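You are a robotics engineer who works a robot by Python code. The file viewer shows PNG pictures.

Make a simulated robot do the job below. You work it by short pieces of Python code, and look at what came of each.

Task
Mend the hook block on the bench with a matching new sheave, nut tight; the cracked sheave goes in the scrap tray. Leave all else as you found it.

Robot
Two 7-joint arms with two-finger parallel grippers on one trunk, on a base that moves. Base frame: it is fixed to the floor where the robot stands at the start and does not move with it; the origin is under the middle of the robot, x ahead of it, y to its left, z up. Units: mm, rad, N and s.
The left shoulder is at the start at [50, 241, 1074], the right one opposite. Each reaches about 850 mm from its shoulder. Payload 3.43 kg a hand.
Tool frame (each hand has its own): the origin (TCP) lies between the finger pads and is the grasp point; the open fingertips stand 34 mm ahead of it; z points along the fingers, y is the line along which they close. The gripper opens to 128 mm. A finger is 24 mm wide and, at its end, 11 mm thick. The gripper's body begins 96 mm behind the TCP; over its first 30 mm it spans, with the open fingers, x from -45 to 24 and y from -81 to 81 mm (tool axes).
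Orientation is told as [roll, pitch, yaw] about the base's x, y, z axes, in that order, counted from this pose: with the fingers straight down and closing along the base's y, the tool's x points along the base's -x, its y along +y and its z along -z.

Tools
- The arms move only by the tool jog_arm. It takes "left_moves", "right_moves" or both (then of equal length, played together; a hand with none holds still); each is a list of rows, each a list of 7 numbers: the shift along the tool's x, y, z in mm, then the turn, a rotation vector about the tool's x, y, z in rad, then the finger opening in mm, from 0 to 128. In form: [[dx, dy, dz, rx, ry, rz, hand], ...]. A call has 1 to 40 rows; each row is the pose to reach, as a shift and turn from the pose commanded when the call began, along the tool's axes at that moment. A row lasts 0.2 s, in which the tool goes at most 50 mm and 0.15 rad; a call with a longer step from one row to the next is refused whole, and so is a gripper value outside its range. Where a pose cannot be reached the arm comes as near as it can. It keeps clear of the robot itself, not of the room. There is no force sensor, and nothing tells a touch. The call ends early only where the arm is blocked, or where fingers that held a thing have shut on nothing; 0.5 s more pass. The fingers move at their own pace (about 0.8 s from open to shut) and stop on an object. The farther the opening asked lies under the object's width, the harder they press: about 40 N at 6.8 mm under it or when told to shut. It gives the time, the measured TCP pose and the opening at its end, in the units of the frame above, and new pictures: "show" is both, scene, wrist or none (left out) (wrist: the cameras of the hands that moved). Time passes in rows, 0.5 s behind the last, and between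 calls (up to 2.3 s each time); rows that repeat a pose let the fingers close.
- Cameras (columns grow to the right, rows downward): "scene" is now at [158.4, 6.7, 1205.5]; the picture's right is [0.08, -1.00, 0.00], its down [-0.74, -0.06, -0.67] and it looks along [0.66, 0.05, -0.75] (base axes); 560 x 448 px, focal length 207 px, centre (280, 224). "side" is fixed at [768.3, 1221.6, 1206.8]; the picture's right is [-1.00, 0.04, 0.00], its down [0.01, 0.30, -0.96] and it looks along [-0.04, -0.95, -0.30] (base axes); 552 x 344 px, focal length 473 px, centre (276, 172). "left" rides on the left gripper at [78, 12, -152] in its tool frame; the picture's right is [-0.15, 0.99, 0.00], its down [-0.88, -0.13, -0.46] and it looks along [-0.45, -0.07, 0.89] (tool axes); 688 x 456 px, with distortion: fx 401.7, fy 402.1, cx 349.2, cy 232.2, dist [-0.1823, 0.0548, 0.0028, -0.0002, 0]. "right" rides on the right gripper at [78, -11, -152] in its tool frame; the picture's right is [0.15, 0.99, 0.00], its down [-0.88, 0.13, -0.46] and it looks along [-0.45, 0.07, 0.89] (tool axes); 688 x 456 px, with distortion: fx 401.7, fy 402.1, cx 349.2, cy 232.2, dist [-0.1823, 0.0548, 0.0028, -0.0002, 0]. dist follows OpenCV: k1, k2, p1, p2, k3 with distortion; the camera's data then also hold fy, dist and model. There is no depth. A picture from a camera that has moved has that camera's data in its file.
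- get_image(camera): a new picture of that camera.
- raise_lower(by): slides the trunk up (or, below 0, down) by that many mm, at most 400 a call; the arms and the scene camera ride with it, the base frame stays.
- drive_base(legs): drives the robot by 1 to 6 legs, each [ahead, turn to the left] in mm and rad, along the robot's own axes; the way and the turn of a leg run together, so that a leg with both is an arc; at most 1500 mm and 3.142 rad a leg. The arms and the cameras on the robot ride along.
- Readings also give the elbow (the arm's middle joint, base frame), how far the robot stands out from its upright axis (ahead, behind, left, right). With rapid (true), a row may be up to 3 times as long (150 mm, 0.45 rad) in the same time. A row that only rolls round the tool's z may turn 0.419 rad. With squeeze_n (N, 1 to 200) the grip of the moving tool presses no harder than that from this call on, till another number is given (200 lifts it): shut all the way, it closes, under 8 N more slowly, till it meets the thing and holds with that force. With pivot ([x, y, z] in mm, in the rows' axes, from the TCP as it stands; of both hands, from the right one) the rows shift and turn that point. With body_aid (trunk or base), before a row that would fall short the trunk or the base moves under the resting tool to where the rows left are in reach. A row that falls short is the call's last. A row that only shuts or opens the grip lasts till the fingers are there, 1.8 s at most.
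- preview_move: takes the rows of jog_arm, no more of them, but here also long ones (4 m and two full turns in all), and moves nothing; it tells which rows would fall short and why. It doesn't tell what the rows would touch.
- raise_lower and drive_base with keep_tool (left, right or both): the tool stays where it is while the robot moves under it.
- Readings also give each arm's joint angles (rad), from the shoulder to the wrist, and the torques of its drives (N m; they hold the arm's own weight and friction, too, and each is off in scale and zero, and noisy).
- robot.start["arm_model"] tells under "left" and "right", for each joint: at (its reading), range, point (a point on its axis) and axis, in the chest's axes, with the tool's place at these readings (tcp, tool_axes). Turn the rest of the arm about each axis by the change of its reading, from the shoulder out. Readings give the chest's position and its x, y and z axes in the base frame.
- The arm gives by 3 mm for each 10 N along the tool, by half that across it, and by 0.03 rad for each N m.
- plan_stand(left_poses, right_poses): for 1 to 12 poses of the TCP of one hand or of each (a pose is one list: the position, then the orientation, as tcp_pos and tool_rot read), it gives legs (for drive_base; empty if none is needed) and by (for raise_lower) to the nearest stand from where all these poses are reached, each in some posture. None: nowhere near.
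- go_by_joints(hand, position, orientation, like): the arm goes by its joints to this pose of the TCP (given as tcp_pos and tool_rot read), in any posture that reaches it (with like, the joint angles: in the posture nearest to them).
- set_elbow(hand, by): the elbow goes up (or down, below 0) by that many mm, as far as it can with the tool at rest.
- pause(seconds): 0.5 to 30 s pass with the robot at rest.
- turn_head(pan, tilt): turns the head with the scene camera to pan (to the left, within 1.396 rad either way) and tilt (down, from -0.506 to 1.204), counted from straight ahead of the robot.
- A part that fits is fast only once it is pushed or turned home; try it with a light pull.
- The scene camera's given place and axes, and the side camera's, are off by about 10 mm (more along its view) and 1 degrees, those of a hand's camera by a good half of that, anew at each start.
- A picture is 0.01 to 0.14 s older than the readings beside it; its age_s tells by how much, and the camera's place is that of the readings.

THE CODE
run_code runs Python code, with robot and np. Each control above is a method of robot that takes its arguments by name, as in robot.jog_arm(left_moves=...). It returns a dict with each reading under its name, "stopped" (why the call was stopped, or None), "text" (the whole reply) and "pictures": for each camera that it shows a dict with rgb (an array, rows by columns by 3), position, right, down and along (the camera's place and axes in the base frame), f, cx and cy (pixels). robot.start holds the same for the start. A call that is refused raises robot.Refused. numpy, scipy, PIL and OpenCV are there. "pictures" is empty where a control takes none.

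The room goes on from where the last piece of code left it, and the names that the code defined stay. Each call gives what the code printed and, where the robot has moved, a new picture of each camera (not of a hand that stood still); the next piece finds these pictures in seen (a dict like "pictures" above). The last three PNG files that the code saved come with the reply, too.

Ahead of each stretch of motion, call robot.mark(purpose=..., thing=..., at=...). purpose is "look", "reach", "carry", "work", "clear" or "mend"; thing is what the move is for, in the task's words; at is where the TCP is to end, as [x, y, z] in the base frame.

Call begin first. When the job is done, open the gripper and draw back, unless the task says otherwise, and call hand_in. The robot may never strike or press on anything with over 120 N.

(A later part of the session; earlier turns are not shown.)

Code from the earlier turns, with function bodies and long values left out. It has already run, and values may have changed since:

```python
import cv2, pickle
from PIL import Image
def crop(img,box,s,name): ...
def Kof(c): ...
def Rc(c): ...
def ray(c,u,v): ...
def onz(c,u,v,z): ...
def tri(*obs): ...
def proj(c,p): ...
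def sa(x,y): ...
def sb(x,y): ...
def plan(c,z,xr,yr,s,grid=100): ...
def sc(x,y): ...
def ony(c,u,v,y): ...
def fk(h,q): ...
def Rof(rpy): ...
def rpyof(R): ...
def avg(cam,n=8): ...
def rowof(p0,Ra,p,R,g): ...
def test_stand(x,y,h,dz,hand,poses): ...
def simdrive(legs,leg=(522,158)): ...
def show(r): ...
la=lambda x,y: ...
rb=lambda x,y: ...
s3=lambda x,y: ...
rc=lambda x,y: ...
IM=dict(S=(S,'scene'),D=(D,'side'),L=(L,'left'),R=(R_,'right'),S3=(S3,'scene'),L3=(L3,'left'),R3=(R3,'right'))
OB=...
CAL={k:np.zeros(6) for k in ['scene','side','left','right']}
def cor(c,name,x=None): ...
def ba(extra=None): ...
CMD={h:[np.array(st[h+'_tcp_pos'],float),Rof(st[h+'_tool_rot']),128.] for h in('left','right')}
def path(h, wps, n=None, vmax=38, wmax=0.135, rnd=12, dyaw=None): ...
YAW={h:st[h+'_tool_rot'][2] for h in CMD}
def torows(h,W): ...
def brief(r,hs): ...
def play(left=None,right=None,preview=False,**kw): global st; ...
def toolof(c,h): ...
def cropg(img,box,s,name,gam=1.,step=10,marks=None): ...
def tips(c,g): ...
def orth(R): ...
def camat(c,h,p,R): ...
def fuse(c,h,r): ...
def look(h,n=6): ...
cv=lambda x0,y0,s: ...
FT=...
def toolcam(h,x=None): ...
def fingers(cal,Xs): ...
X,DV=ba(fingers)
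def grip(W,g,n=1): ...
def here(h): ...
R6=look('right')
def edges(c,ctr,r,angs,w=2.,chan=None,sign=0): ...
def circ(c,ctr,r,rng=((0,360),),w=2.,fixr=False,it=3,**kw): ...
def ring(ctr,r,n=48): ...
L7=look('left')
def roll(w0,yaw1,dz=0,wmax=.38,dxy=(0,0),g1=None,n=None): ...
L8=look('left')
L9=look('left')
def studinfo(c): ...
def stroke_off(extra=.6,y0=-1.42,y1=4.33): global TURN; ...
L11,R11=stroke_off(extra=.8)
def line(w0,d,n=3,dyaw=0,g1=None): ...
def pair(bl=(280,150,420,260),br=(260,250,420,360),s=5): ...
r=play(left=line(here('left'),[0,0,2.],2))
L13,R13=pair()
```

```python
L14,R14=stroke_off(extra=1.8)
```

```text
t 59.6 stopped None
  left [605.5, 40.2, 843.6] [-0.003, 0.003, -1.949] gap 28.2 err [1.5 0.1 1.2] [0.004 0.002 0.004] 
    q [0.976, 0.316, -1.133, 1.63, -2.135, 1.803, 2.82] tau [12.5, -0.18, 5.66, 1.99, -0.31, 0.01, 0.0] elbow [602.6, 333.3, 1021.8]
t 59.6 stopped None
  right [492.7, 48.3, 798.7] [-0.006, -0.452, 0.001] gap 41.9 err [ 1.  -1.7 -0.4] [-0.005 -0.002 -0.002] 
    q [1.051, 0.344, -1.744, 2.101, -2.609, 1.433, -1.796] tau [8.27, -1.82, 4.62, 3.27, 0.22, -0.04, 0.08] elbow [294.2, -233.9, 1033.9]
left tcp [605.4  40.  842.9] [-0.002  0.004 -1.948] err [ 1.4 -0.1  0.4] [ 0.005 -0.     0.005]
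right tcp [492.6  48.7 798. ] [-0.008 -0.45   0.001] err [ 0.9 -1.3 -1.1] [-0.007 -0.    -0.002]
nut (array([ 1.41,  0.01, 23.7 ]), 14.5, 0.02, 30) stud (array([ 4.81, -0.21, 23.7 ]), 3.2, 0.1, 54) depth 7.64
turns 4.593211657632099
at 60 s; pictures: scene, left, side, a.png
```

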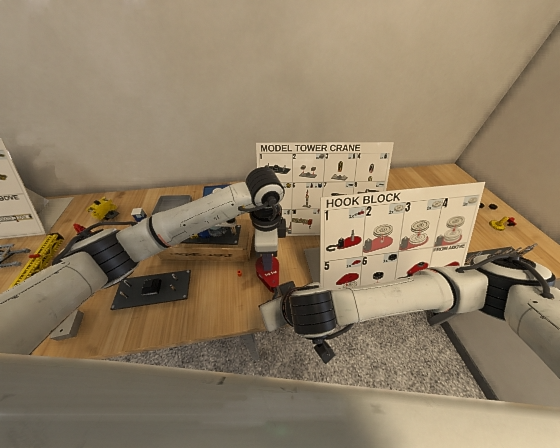

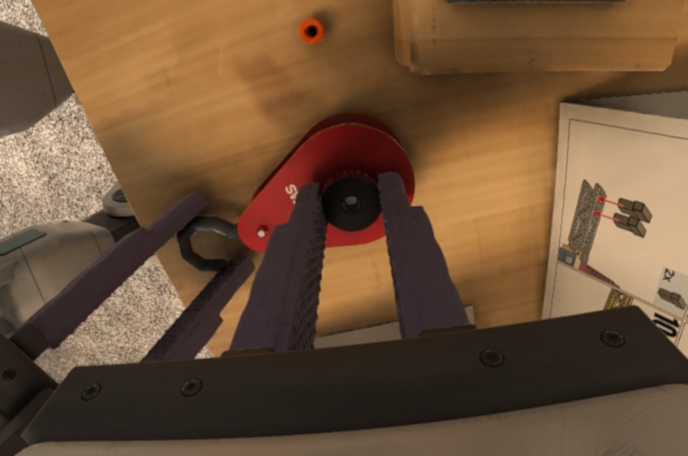

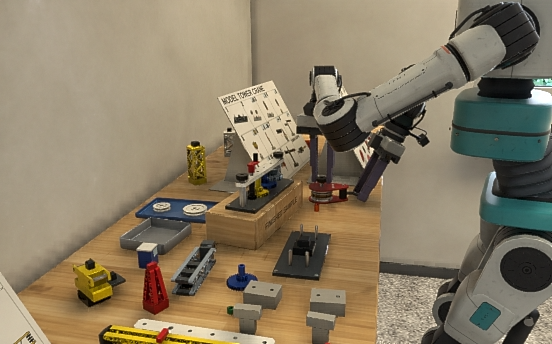

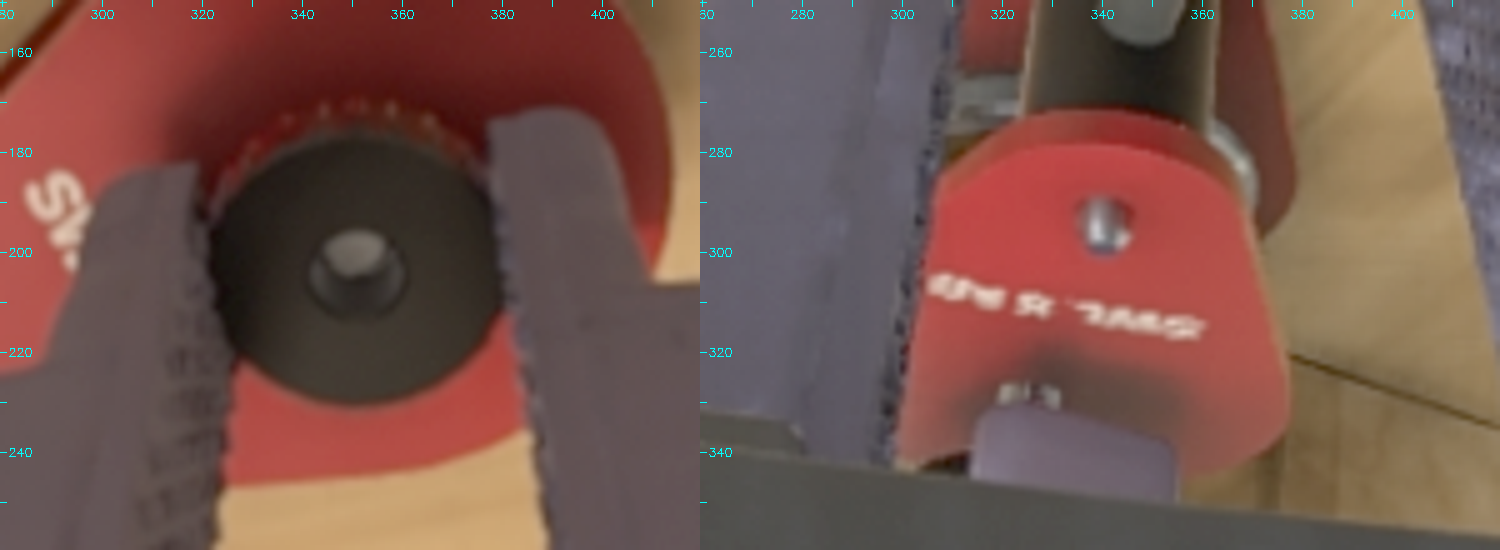

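```python
NUTOFF=here('left')[0].copy();PI=np.pi
PN=np.array([640,195,795.8])
robot.mark(purpose='carry',thing='nut',at=[float(v) for v in PN])
p=CMD['left'][0]
W=path('left',[(p+[0,0,26],[0,0,4.33],15),(PN+[0,0,35],[0,0,PI],15),(PN,[0,0,PI],15)],vmax=22,wmax=.145,rnd=6)
print(W.round(2));play(left=W,preview=True)
r=play(left=W)
L15,R15=pair(bl=(250,130,450,280),s=4)
```

```text
[[604.    40.1  845.59   0.     0.     4.33  15.  ]
 [604.01  40.12 854.96   0.     0.     4.33  15.  ]
 [604.73  43.24 866.22   0.     0.     4.31  15.  ]
 [608.5   59.47 863.73   0.     0.     4.18  15.  ]
 [612.62  77.19 859.43   0.     0.     4.05  15.  ]
 [616.74  94.9  855.12   0.     0.     3.91  15.  ]
 [620.85 112.62 850.82   0.     0.     3.77  15.  ]
 [624.97 130.34 846.51   0.     0.     3.64  15.  ]
 [629.09 148.06 842.21   0.     0.     3.5   15.  ]
 [633.21 165.78 837.9    0.     0.     3.37  15.  ]
 [637.32 183.47 833.57   0.     0.     3.23  15.  ]
 [639.93 194.68 823.56   0.     0.     3.14  15.  ]
 [640.   195.   808.25   0.     0.     3.14  15.  ]
 [640.   195.   798.9    0.     0.     3.14  15.  ]
 [640.   195.   795.8    0.     0.     3.14  15.  ]]
every row is in reach
t 63.0 stopped None
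  left [641.9, 195.8, 796.1] [0.003, 0.002, 3.139] gap 28.2 err [1.9 0.8 0.3] [-0.003 -0.002 -0.003] 
    q [0.888, 0.841, -1.225, 1.915, -2.046, 1.539, 1.504] tau [9.21, 2.44, 5.53, 1.69, -0.01, -0.11, 0.03] elbow [603.8, 489.6, 1048.2]
left tcp [641.4 195.8 797. ] [0.004 0.003 3.139] err [1.4 0.8 1.2] [-0.004 -0.003 -0.002]
right tcp [492.3  48.5 798. ] [-0.008 -0.449  0.002] err [ 0.6 -1.5 -1.2] [-0.007  0.002 -0.001]
at 63 s; pictures: scene, left, side, a.png
```

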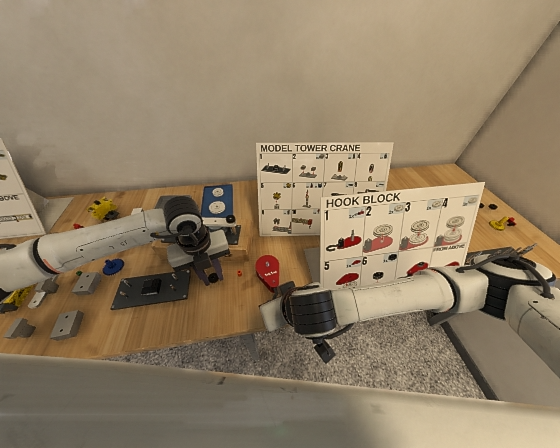

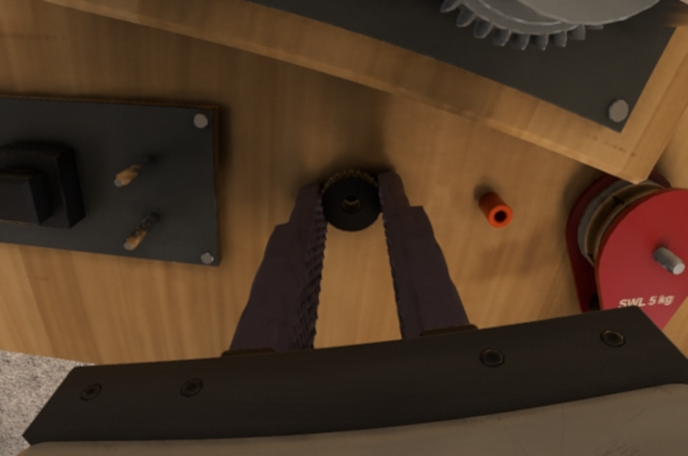

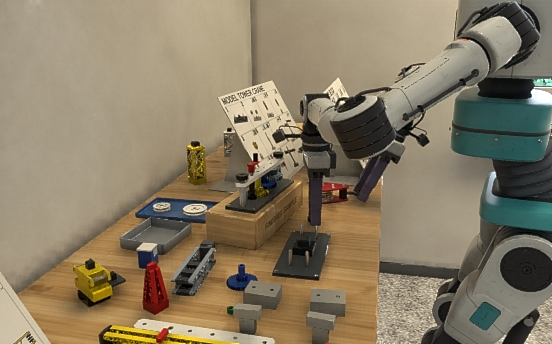

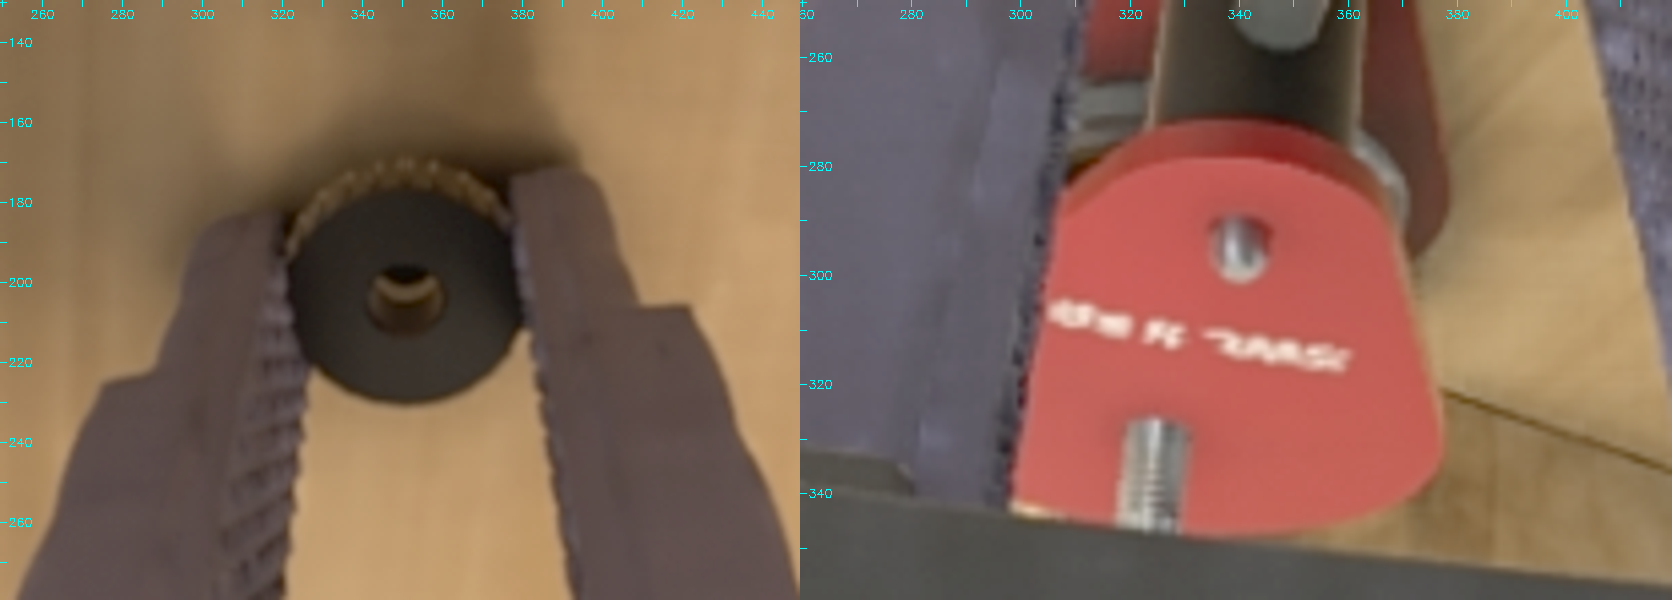

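```python
def hp(im,s=12):
    g=im.astype('f4').mean(2);g=g/(cv2.GaussianBlur(g,(0,0),s)+1);return cv2.GaussianBlur(g,(0,0),1.5)-1
def shift(a,b,m=24):
    r=cv2.matchTemplate(hp(a),hp(b)[m:-m,m:-m],cv2.TM_CCOEFF_NORMED);i,j=np.unravel_index(r.argmax(),r.shape);return (i-m)/4,(j-m)/4,round(float(r.max()),2)
ims=[]
for z in(756,760,764):
    pl=[plan(cor(c,'left'),z,(560,622),(95,155),4,0) for c in(L7,L15,L8,L14,IM['L4'][0])]
    print(z,[shift(pl[0],q) for q in pl[1:]]);ims.append(np.hstack(pl))
Image.fromarray(np.vstack(ims)).save('a.png')
cropg(L15['rgb'],(470,90,688,330),5,'b.png',.6);cropg(avg('side')['rgb'],(290,170,370,240),12,'c.png',.7);
```

```text
756 [(np.float64(-6.0), np.float64(-2.5), 0.04), (np.float64(1.0), np.float64(5.5), 0.17), (np.float64(-4.0), np.float64(-6.0), -0.1), (np.float64(-6.0), np.float64(-6.0), -0.28)]
760 [(np.float64(0.5), np.float64(-3.0), 0.07), (np.float64(0.0), np.float64(4.25), 0.19), (np.float64(-3.5), np.float64(-6.0), -0.1), (np.float64(-6.0), np.float64(-6.0), -0.3)]
764 [(np.float64(2.0), np.float64(-2.25), 0.05), (np.float64(-1.5), np.float64(3.0), 0.2), (np.float64(-3.0), np.float64(-6.0), -0.09), (np.float64(-6.0), np.float64(-6.0), -0.31)]
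at 63 s; pictures: a.png, b.png, c.png
```

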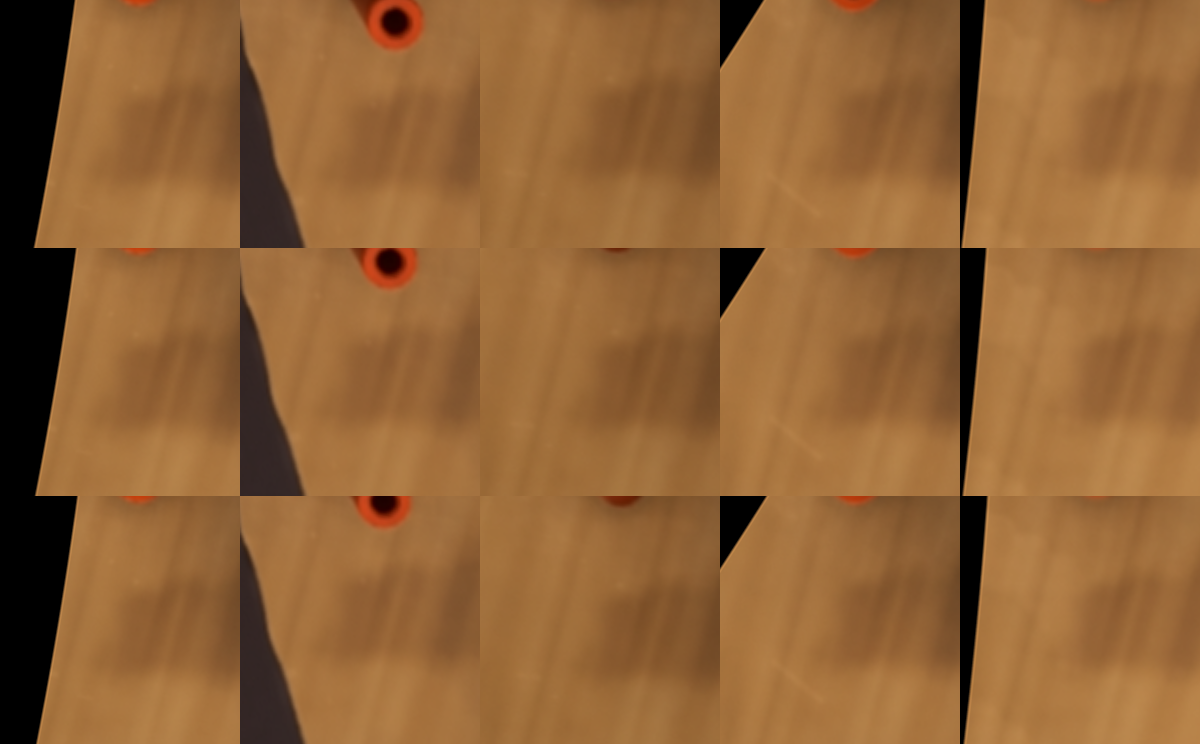

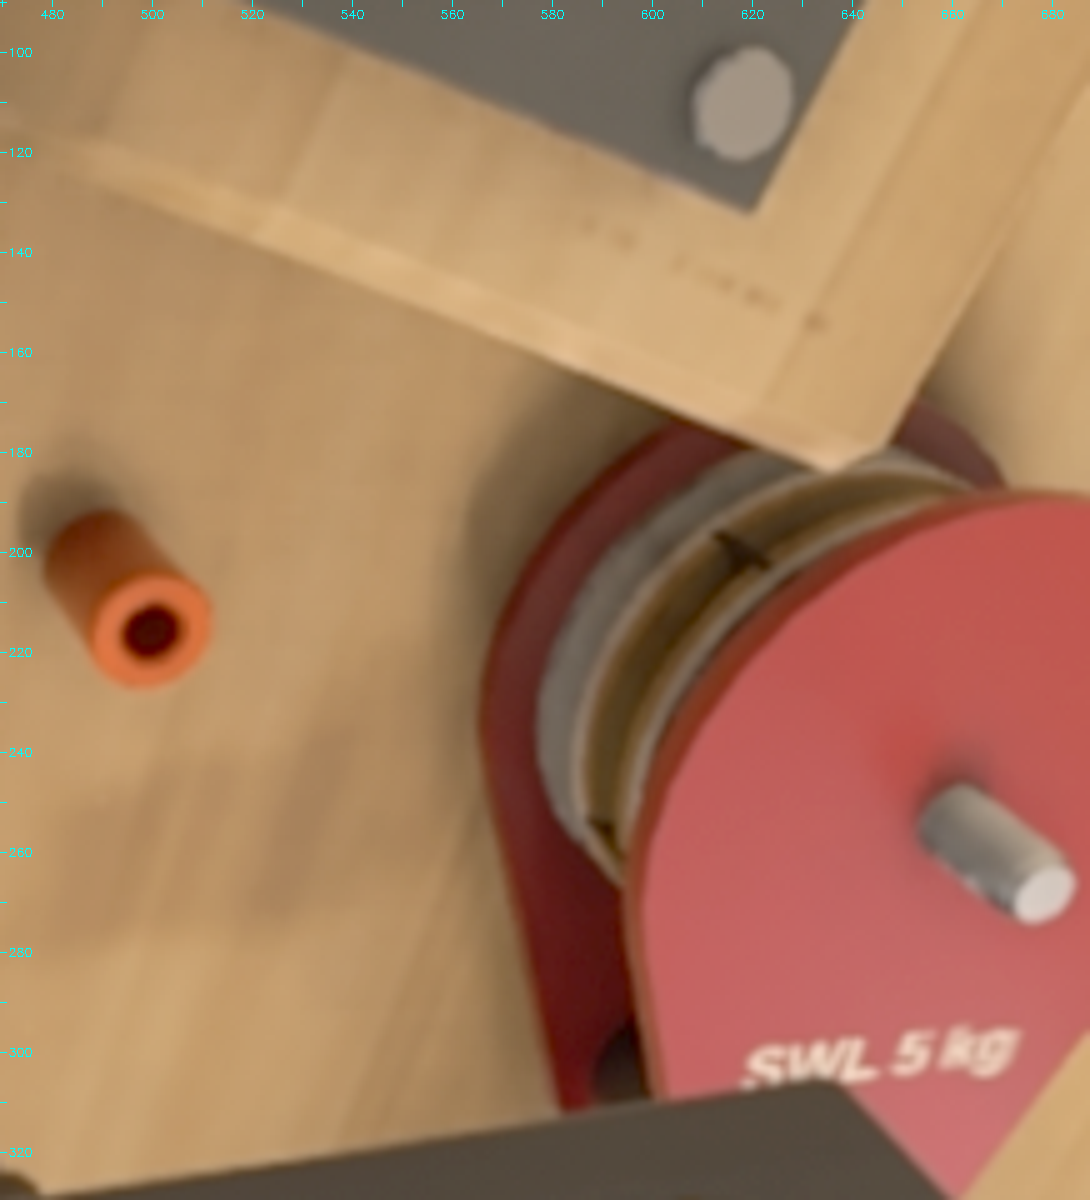

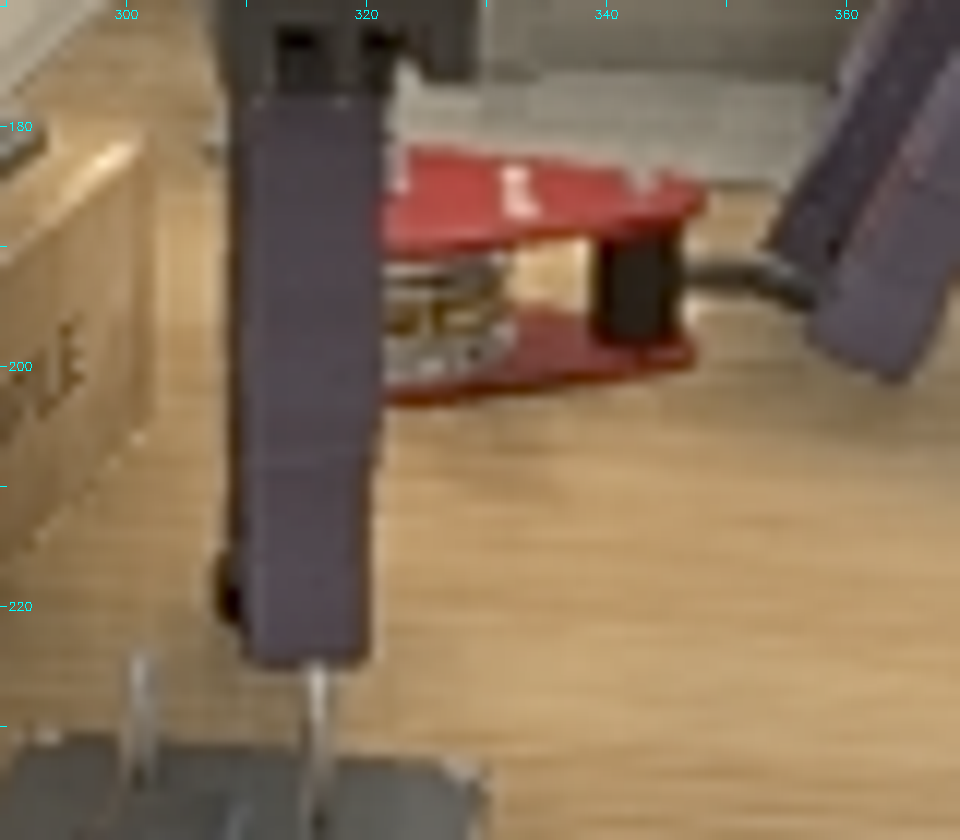

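```python
def chain(h,W,wps,**kw):
    sv=CMD[h],YAW[h];w=W[-1];CMD[h]=[w[:3],Rof(w[3:6]),w[6]];YAW[h]=w[5]
    try: return np.vstack([W,path(h,wps,**kw)])
    finally: CMD[h],YAW[h]=sv
E=[0,0,PI]
tgt=np.array([604.2,39.6,848])
robot.mark(purpose='reach',thing='cheek plate of the hook block',at=[604.2,39.6,828])
W=grip(here('left'),40)[1:]
W=chain('left',W,[(PN+[0,0,40],E,44),(tgt+[0,45,12],E,84),(tgt,E,84)],vmax=30,rnd=10)
print(W.round(1))
r=play(left=W)
L16,R16=pair(bl=(240,100,460,340),s=4);cL=cor(L16,'left')
print(circ(cL,[605,40,798.5],34.5,((-110,-70),(70,110)),w=2),circ(cL,[605,40,810.3],3.2,w=2,chan=[1,1,1],sign=-1),circ(cL,[549.5,44,801.4],1.7,w=1.5,chan=[1,1,1],sign=-1))
```

```text
[[640.  195.  795.8   0.    0.    3.1  40. ]
 [640.  195.  803.2   0.    0.    3.1  40.7]
 [639.8 194.3 824.8   0.    0.    3.1  43.1]
 [634.3 177.4 839.5   0.    0.    3.1  50.4]
 [625.5 150.3 845.6   0.    0.    3.1  60.2]
 [616.7 123.1 851.6   0.    0.    3.1  70.1]
 [608.   95.8 857.3   0.    0.    3.1  79.7]
 [604.3  68.  855.5   0.    0.    3.1  83.9]
 [604.2  46.7 849.9   0.    0.    3.1  84. ]
 [604.2  39.6 848.    0.    0.    3.1  84. ]]
t 65.8 stopped None
  left [603.8, 40.8, 848.3] [-0.002, -0.004, 3.142] gap 84.3 err [-0.4  1.2  0.3] [0.002 0.004 0.   ] 
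    q [1.073, 0.353, -1.248, 1.637, -2.026, 1.724, 1.679] tau [11.88, -0.13, 6.31, 2.29, -0.12, -0.15, 0.08] elbow [623.7, 335.8, 1044.4]
left tcp [603.9  40.2 847.7] [-0.002 -0.004 -3.141] err [-0.3  0.6 -0.3] [0.002 0.004 0.   ]
right tcp [492.3  48.6 798. ] [-0.008 -0.448  0.002] err [ 0.6 -1.4 -1.1] [-0.007  0.002 -0.002]
(array([604.82,  41.55, 798.5 ]), np.float64(34.06), 0.04, 28) (array([603.96,  41.68, 810.3 ]), np.float64(3.03), 0.03, 120) (array([548.75,  45.83, 801.4 ]), np.float64(2.35), 0.27, 120)
at 66 s; pictures: scene, left, side
```

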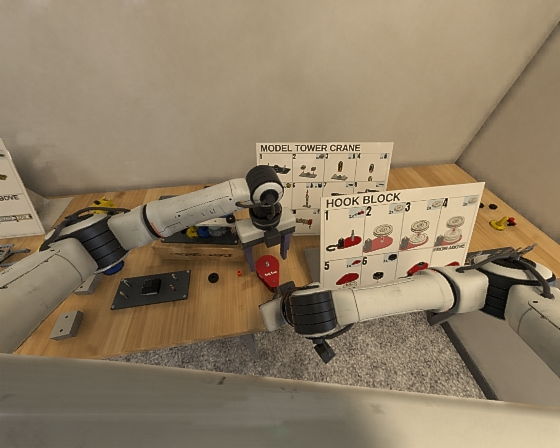

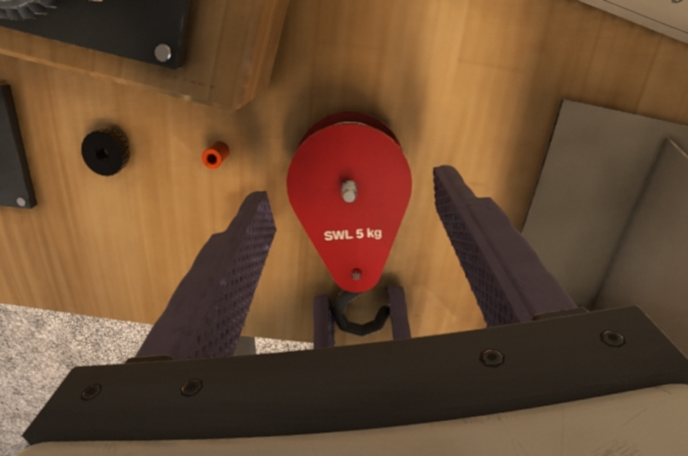

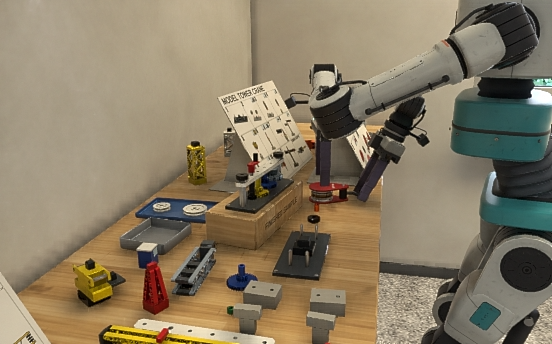

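```python
def obscirc(c,h,P,r,w=2.,**kw):
    cc=cor(c,h);f=circ(cc,P,r,w=w,**kw);return tuple(proj(cc,f[0])[0]),f
for k,c in dict(L7=L7,L8=L8,L9=L9,L11=L11,L14=L14,L15=L15,L16=L16).items(): IM[k]=(c,'left')
tiles=[]
for k in('L4','L7','L8','L9','L11','L14','L15','L16'):
    c=IM[k][0];cc=cor(c,'left');row=[]
    for n,Pn in(('red',X['red']),('sscr',X['sscr']),('scrF',X['scrF']),('b2BL',X['b2BL']),('bbase',onz(cor(L16,'left'),563,99,762))):
        row.append(plan(cc,Pn[2],(Pn[0]-9,Pn[0]+9),(Pn[1]-9,Pn[1]+9),10,0)[:180,:180].copy());cv2.drawMarker(row[-1],(90,90),(0,255,0),0,10,1)
    tiles.append(np.vstack(row))
Image.fromarray((255*(np.hstack(tiles)/255)**.7).astype('u1')).save('a.png')
cropg(L16['rgb'],(270,100,430,300),6,'b.png',.7);
```

```text
at 66 s; pictures: a.png, b.png
```

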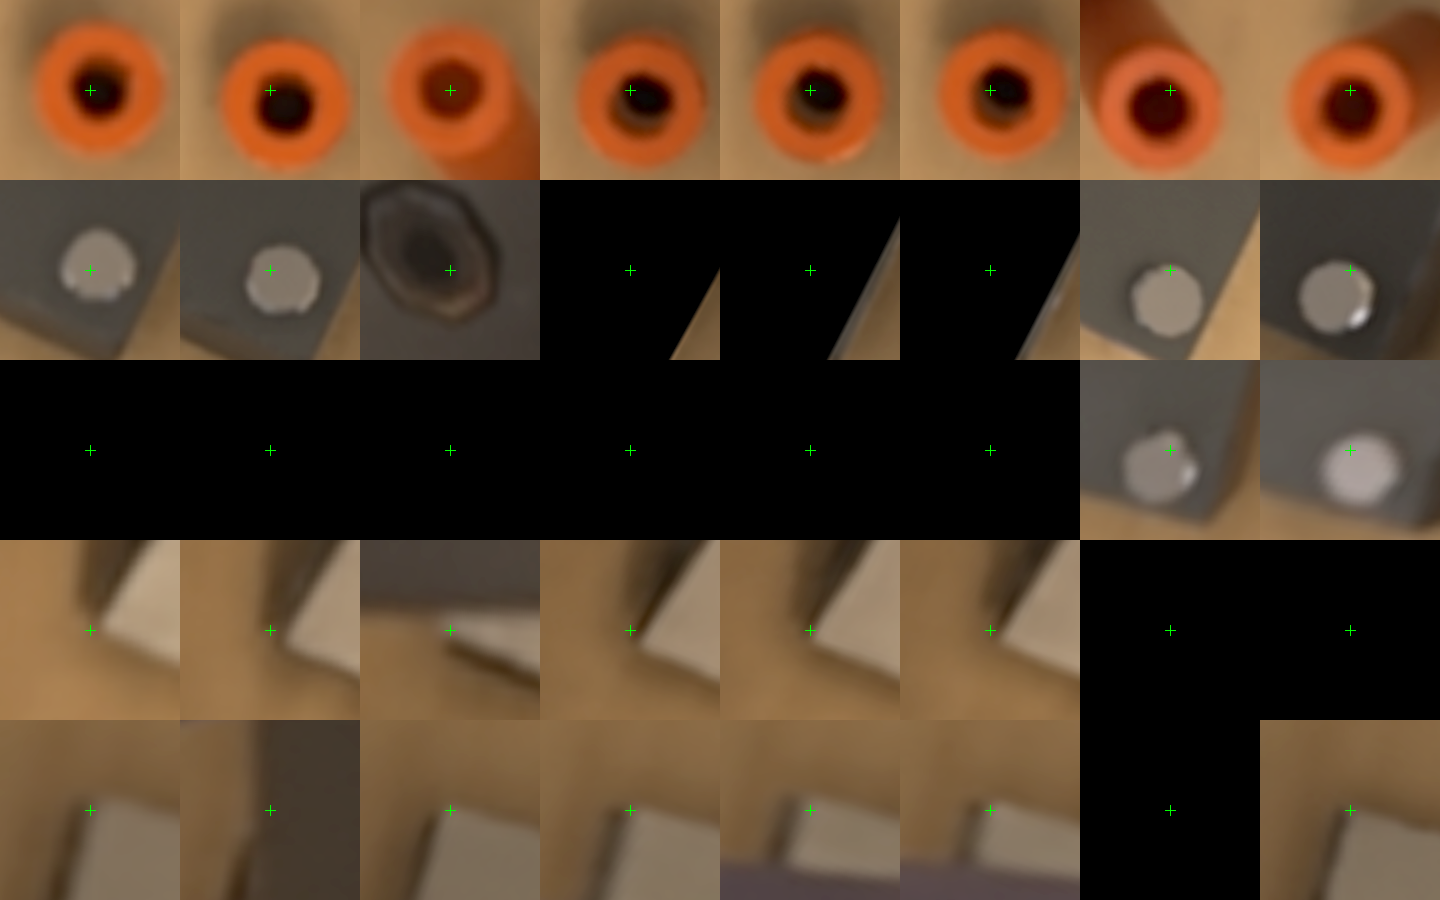

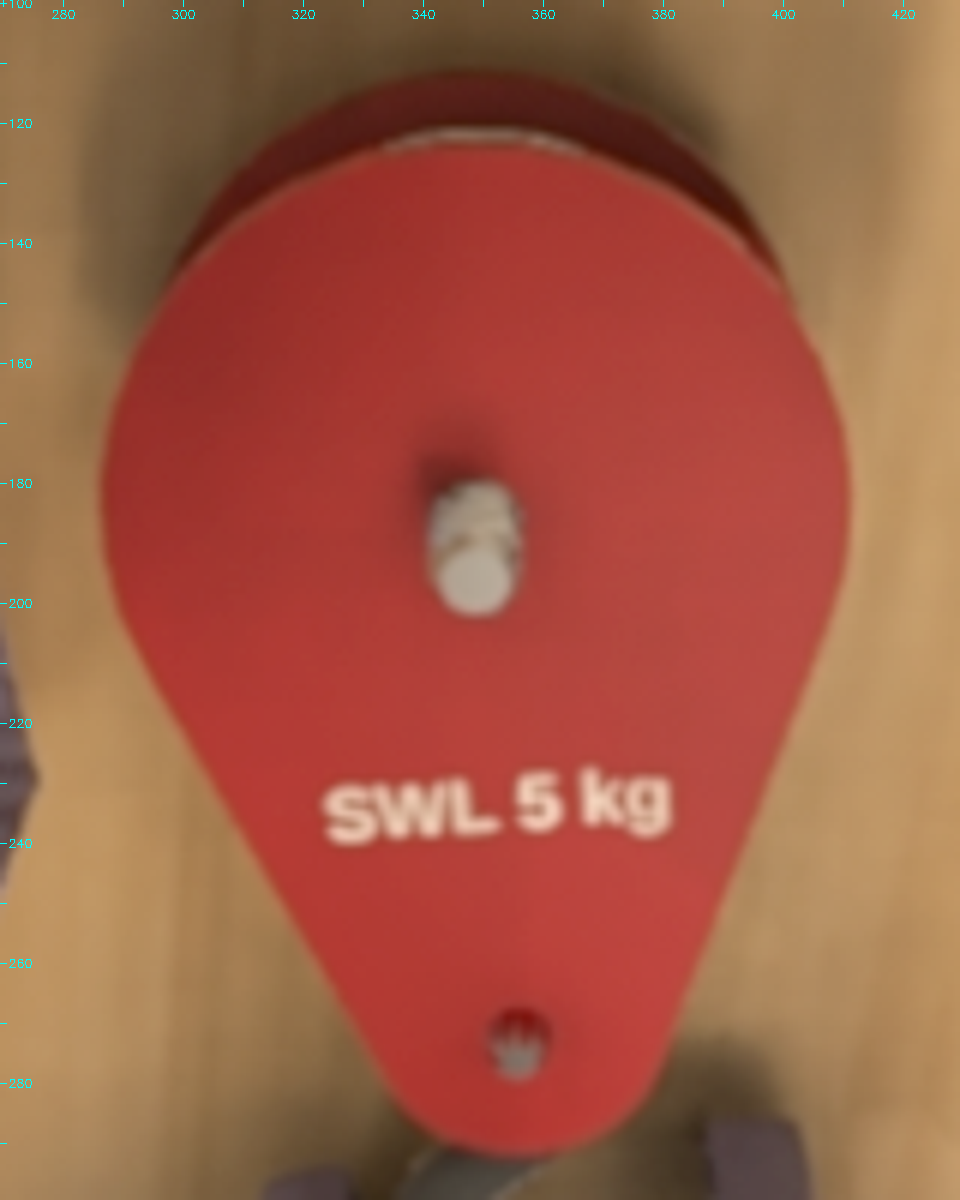

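```python
ks=('L4','L7','L8','L9','L11','L14','L15','L16')
T_=dict(red=[(99,89),(286,105),(451,88),(642,103),(818,98),(1002,93),(1160,109),(1350,106)],sscr=[(97,265),(283,280),(1168,301),(1334,297)],scrF=[(1158,468),(1360,469)],b2BL=[(102,628),(285,643),(640,646),(814,640),(1001,639)],bbase=[(90,797),(442,806),(628,807),(802,794),(985,799),(1350,810)])
X['bbase']=onz(cor(L16,'left'),563,99,762)
for n,ls in T_.items():
    for x,y in ls:
        k=ks[x//180];Pn=X[n]+[-(y%180-90)/10,-(x%180-90)/10,0];OB.setdefault(n,{})[k]=tuple(proj(cor(*IM[k]),Pn)[0])
l15=cv(470,90,5);l16=cv(270,100,6)
IM['R16']=(R16,'right');IM['R6']=(R6,'right')
OB['stud2']=dict(L15=l15(1044,894),L16=l16(476,582))
OB['pinhole2']=dict(L16=l16(519,1035),R16=(339.6,292.7))
OB['pin2']=dict(L16=l16(518,1062),R16=(339.7,298.6))
OB['scrB']['L15']=(200.5,120.7);OB['bBL']['R6']=(160.5,72.5);OB['bbase']['R6']=(156.5,275.5)
FT['left']+=[(1,-1,27.9,cv(280,150,8)(320,260)),(1,1,27.9,cv(280,150,8)(779,192))]
X,DV=ba(fingers);TC=toolcam('left');print(TC['position'],Rc(TC))
def cfull(k): return cor(*IM[k],CAL[IM[k][1]]+DV[k])
cL=cfull('L16');print(DV['L16'],L16['tcp'])
for z in(797,798,799):
    print(z,circ(cL,[605,41,z],34.3,((-110,-70),(70,110)),w=2),circ(cfull('L15'),[605,41,z],34.3,((-30,110),),w=1.2))
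Image.fromarray(np.hstack([plan(cfull(k),798,(525,650),(0,85),6,10) for k in('L16','L15','R16')])).save('a.png')
```

```text
cost 49.95248429213008 370 2.6684862144642865
scene [ -4.062   5.67  -16.011  -0.008   0.007  -0.014] [2.807 3.156 1.621 0.005 0.004 0.003]
side [ 2.529  2.777  4.324 -0.001 -0.007  0.004] [5.339 5.289 6.117 0.005 0.005 0.006]
left [-0.649  0.97  -4.492 -0.006 -0.002  0.001] [0.497 0.528 0.744 0.002 0.002 0.002]
right [-7.192 -1.033 -3.377 -0.007  0.003 -0.004] [0.619 0.747 0.855 0.003 0.002 0.002]
bBL [446.5 -46.1 764. ] [0.5 0.4 0.9]
bBR [ 337.6 -447.8  764.4] [1.6 3.8 4.6]
bTL [ 590.5  -87.3 1020.7] [2.1 2.  2.1]
red [627.5 121.6 776. ] [0.3 0.3 0.8]
nut [604.5  -1.1 811.2] [0.5 0.5 0.8]
pin [548.7   1.4 801.7] [0.7 0.5 0.9]
b2BL [737.2  16.8 762.2] [0.8 0.6 1.4]
snut [722.4 100.9 905.3] [1.1 0.6 1.5]
snut2 [805.1 274.2 904.2] [1.8 1.6 1.8]
crank [775.9 214.1 933.9] [1.4 0.8 1.8]
scrB [694.6 258.6 767.7] [0.6 0.8 1.6]
scrF [621.9 277.9 768.2] [0.6 0.7 0.9]
htip [500.8 -13.6 777.6] [0.5 0.4 0.8]
shS [1016.4   96.9  770.3] [2.7 3.  3.3]
sscr [690.4 104.8 837.7] [0.4 0.4 0.8]
hfront [484.7   4.3 777.8] [0.5 0.5 0.8]
stud [604.5  -1.1 810.3] [0.5 0.5 0.9]
bbase [631.3 -96.  760.9] [0.5 0.7 0.9]
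stud2 [604.4  41.5 810. ] [0.5 0.4 0.9]
pinhole2 [549.5  45.3 797.7] [0.6 0.5 0.7]
pin2 [548.9  45.5 801.6] [0.7 0.5 0.7]
[  79.171   11.238 -156.14 ] [[-0.148 -0.877 -0.457]
 [ 0.989 -0.13  -0.071]
 [ 0.003 -0.462  0.887]]
[ 0.088 -0.396 -0.2    0.    -0.    -0.   ] [603.927  40.221 847.65 ]
797 (array([604.9 ,  41.54, 797.  ]), np.float64(34.52), 0.04, 28) (array([605.25,  42.17, 797.  ]), np.float64(34.56), 0.06, 40)
798 (array([605.28,  41.48, 798.  ]), np.float64(34.36), 0.04, 28) (array([605.86,  42.89, 798.  ]), np.float64(34.51), 0.06, 40)
799 (array([605.66,  41.42, 799.  ]), np.float64(34.19), 0.04, 28) (array([610.06,  44.24, 799.  ]), np.float64(30.76), 0.07, 36)
at 66 s; pictures: a.png
```

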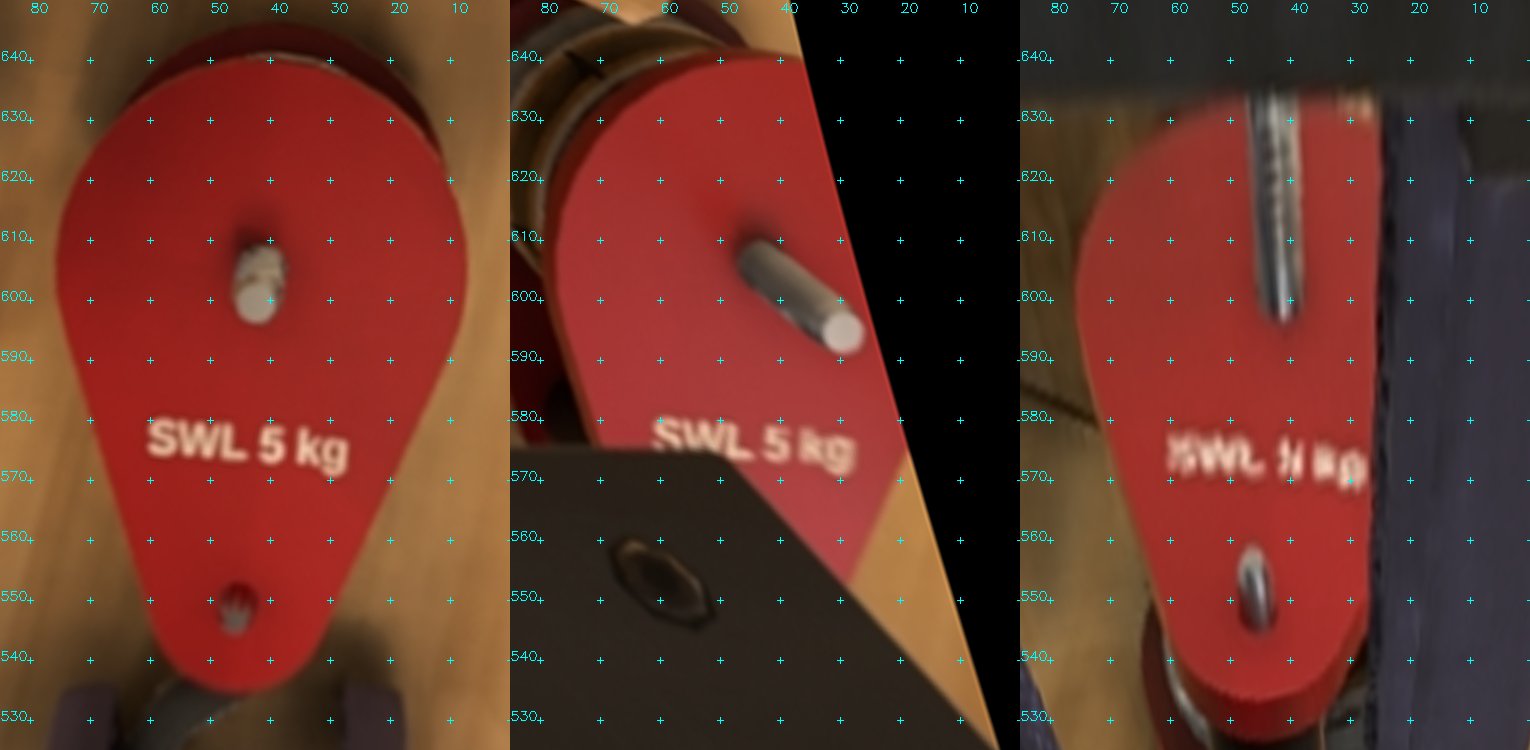

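```python
EB=[0,0,PI-.07];GP=np.array([604.5,40.8,826.8])
r=play(left=grip(path('left',[(GP,EB,78)],n=3),55))
L17,R17=pair(bl=(240,100,460,340),s=4);cL=cor(L17,'left');brief(r,['right'])
print(circ(cL,[604.4,41.5,810.],3.1,w=1.5,chan=[1,1,1],sign=-1))
cropg(L17['rgb'],(240,100,460,340),4,'b.png',.6);cropg(R17['rgb'],(270,240,440,360),7,'c.png',.6);
```

```text
t 67.5 stopped None
  left [606.0, 41.7, 827.6] [0.0, 0.004, 3.071] gap 69.2 err [1.5 0.9 0.8] [-0.    -0.004 -0.001] 
    q [1.049, 0.358, -1.279, 1.623, -2.058, 1.676, 1.602] tau [12.18, -1.2, 6.22, 2.16, -0.04, -0.02, 0.05] elbow [614.0, 340.7, 1040.8]
left tcp [605.7  41.1 827. ] [0.001 0.004 3.071] err [1.2 0.3 0.2] [-0.001 -0.004 -0.001]
right tcp [492.2  48.6 798. ] [-0.008 -0.448  0.002] err [ 0.5 -1.4 -1.1] [-0.007  0.002 -0.002]
t 67.5 stopped None
  right [492.3, 48.2, 798.7] [-0.006, -0.45, 0.001] gap 41.9 err [ 0.6 -1.8 -0.4] [-0.005 -0.    -0.002] 
    q [1.052, 0.344, -1.742, 2.101, -2.608, 1.433, -1.798] tau [8.46, -1.27, 5.09, 3.02, -0.19, 0.01, 0.12] elbow [294.2, -233.9, 1033.9]
(array([604.86,  41.19, 810.  ]), np.float64(3.04), 0.05, 117)
at 68 s; pictures: scene, left, side, b.png, c.png
```

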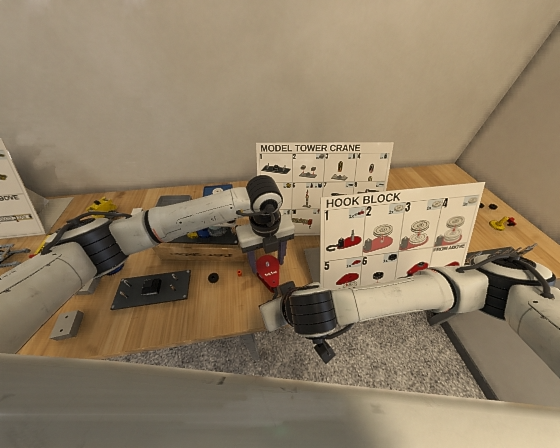

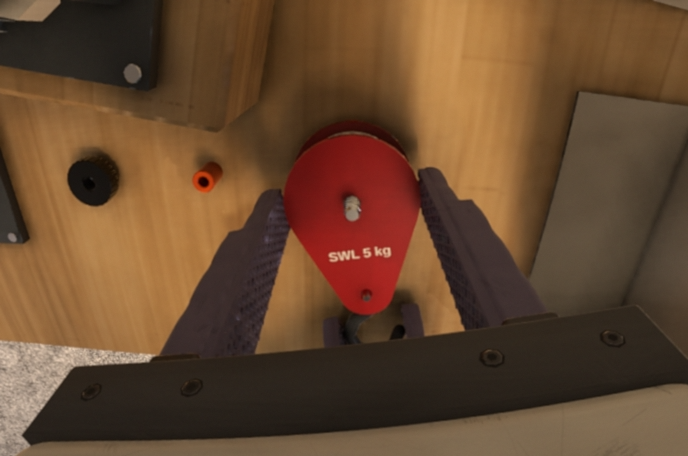

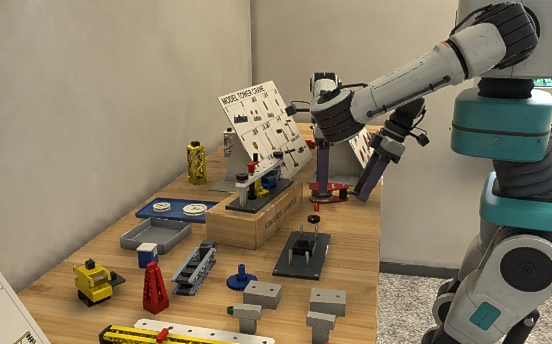

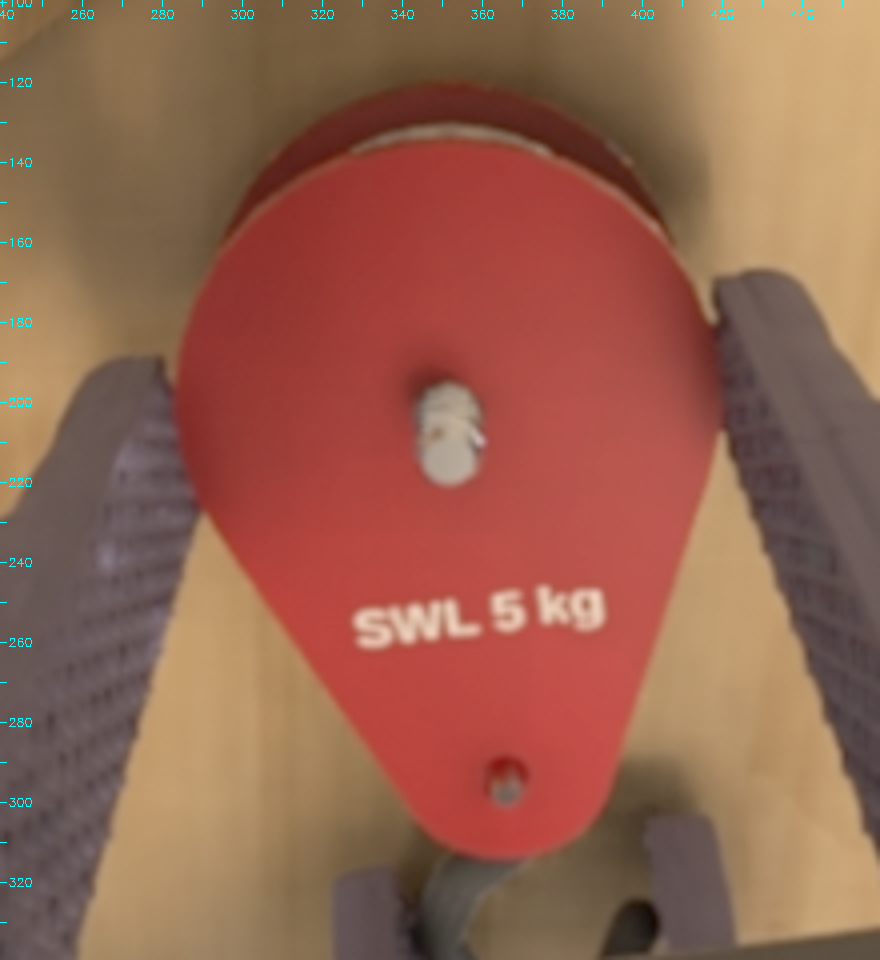

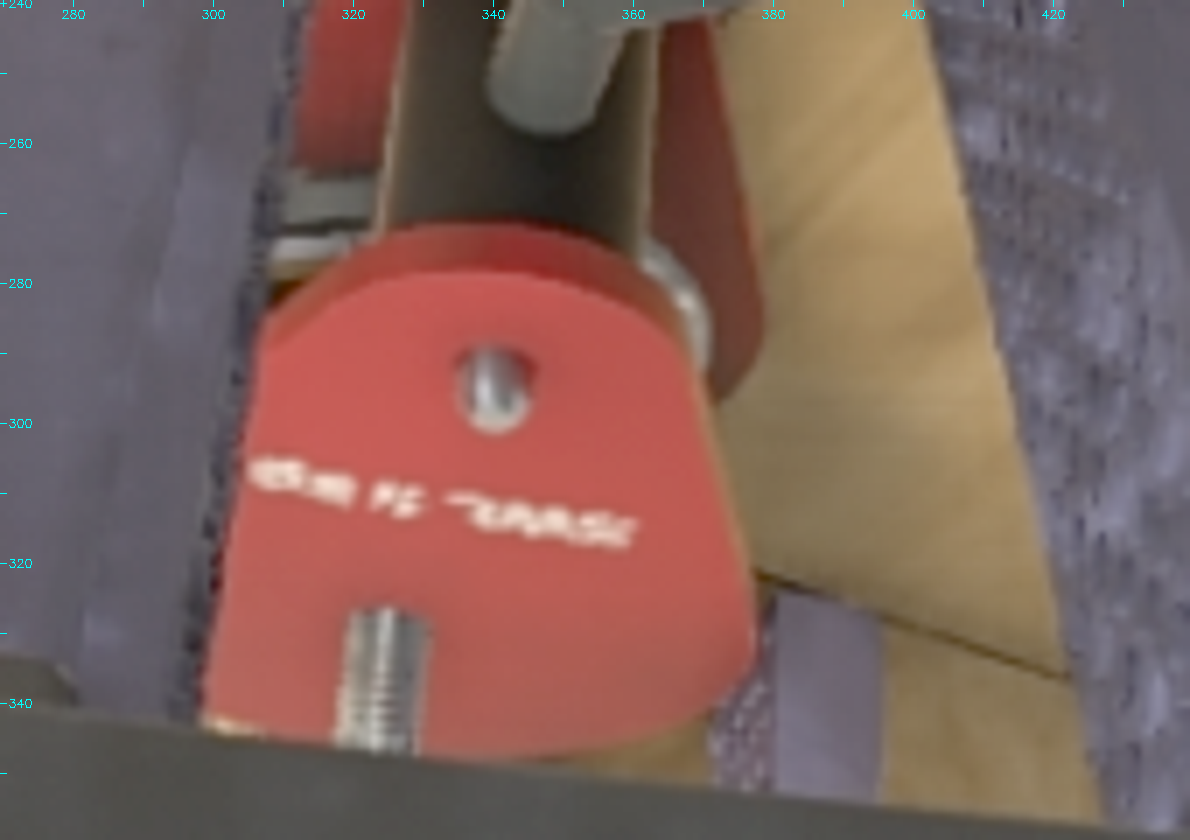

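```python
PP=np.array([572,168,793.6])
robot.mark(purpose='carry',thing='cheek plate of the hook block',at=[float(v) for v in PP])
r=play(left=line(here('left'),[0,0,22],5));brief(r,['right'])
L18,R18=pair(bl=(240,100,460,340),br=(270,220,440,360),s=4)
```

```text
t 68.9 stopped None
  left [604.0, 41.0, 848.4] [0.0, 0.004, 3.071] gap 69.2 err [-0.5  0.2 -0.4] [-0.    -0.004 -0.001] 
    q [1.08, 0.361, -1.257, 1.651, -2.025, 1.721, 1.618] tau [13.15, -1.26, 6.82, 2.67, -0.03, 0.03, 0.06] elbow [621.3, 339.6, 1050.3]
t 68.9 stopped None
  right [492.3, 48.2, 798.7] [-0.006, -0.45, 0.001] gap 41.9 err [ 0.6 -1.8 -0.4] [-0.005 -0.    -0.002] 
    q [1.052, 0.344, -1.742, 2.101, -2.606, 1.433, -1.798] tau [8.59, -1.19, 5.15, 2.92, -0.24, -0.02, 0.13] elbow [294.2, -233.9, 1033.9]
left tcp [604.1  41.5 849.1] [0.001 0.004 3.072] err [-0.4  0.7  0.3] [-0.001 -0.004  0.   ]
right tcp [492.2  48.5 798.7] [-0.006 -0.449  0.001] err [ 0.5 -1.5 -0.4] [-0.006  0.001 -0.002]
at 69 s; pictures: scene, left, side
```

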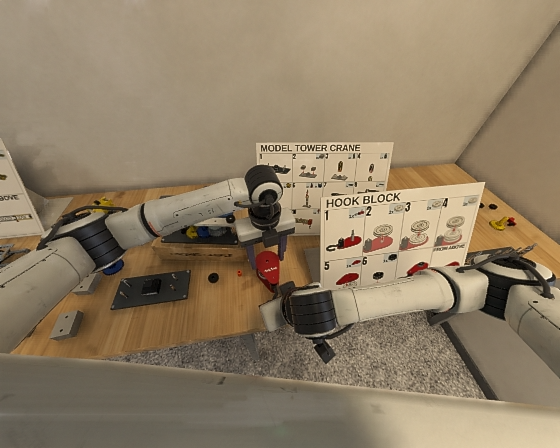

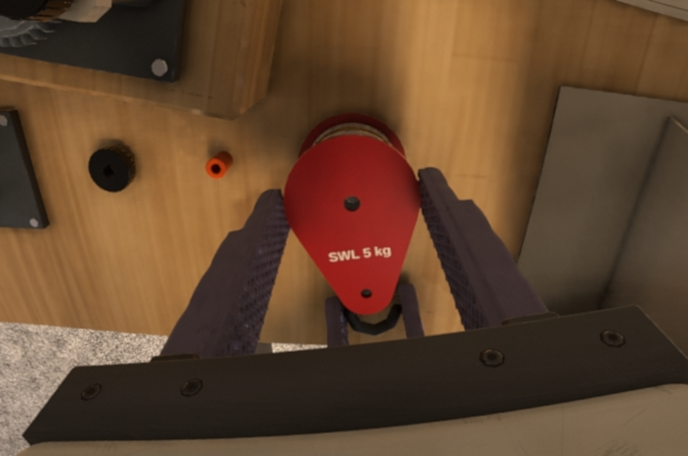

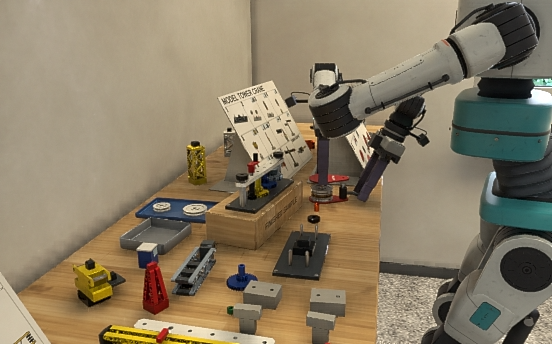

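```python
PP=np.array([572,168,793.0]);p=CMD['left'][0]
W=path('left',[(p+[-2,14,4],EB,55),(PP+[6,-25,52],EB,55),(PP+[0,0,22],EB,55),(PP,EB,55)],vmax=22,rnd=7)
print(W.round(1))
r=play(left=W)
L19=look('left');R19=look('right')
cropg(L19['rgb'],(470,40,688,260),5,'b.png',.7);cropg(R19['rgb'],(270,220,440,360),7,'c.png',.6);cropg(R18['rgb'],(270,220,440,360),7,'a.png',.6);
```

```text
[[603.8  45.5 850.    0.    0.    3.1  55. ]
 [601.1  59.6 852.    0.    0.    3.1  55. ]
 [595.5  80.  850.6   0.    0.    3.1  55. ]
 [589.7 100.7 848.7   0.    0.    3.1  55. ]
 [584.  121.4 846.9   0.    0.    3.1  55. ]
 [578.5 141.3 843.5   0.    0.    3.1  55. ]
 [574.9 156.  829.3   0.    0.    3.1  55. ]
 [572.3 166.9 812.1   0.    0.    3.1  55. ]
 [572.  168.  797.9   0.    0.    3.1  55. ]
 [572.  168.  793.    0.    0.    3.1  55. ]]
t 71.2 stopped None
  left [573.9, 168.7, 794.4] [0.001, -0.001, 3.072] gap 69.2 err [1.9 0.7 1.4] [-0.001  0.001  0.   ] 
    q [0.864, 0.74, -1.29, 2.044, -2.119, 1.602, 1.656] tau [9.03, 1.76, 5.91, 3.01, -0.12, -0.2, 0.04] elbow [603.5, 466.8, 1031.6]
left tcp [573.6 168.4 793.9] [ 0.001 -0.002  3.072] err [1.6 0.4 0.9] [-0.001  0.002  0.001]
right tcp [491.6  49.1 798.8] [-0.006 -0.449  0.001] err [-0.2 -0.9 -0.3] [-0.006  0.001 -0.002]
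at 71 s; pictures: scene, left, side, b.png, c.png, a.png
```

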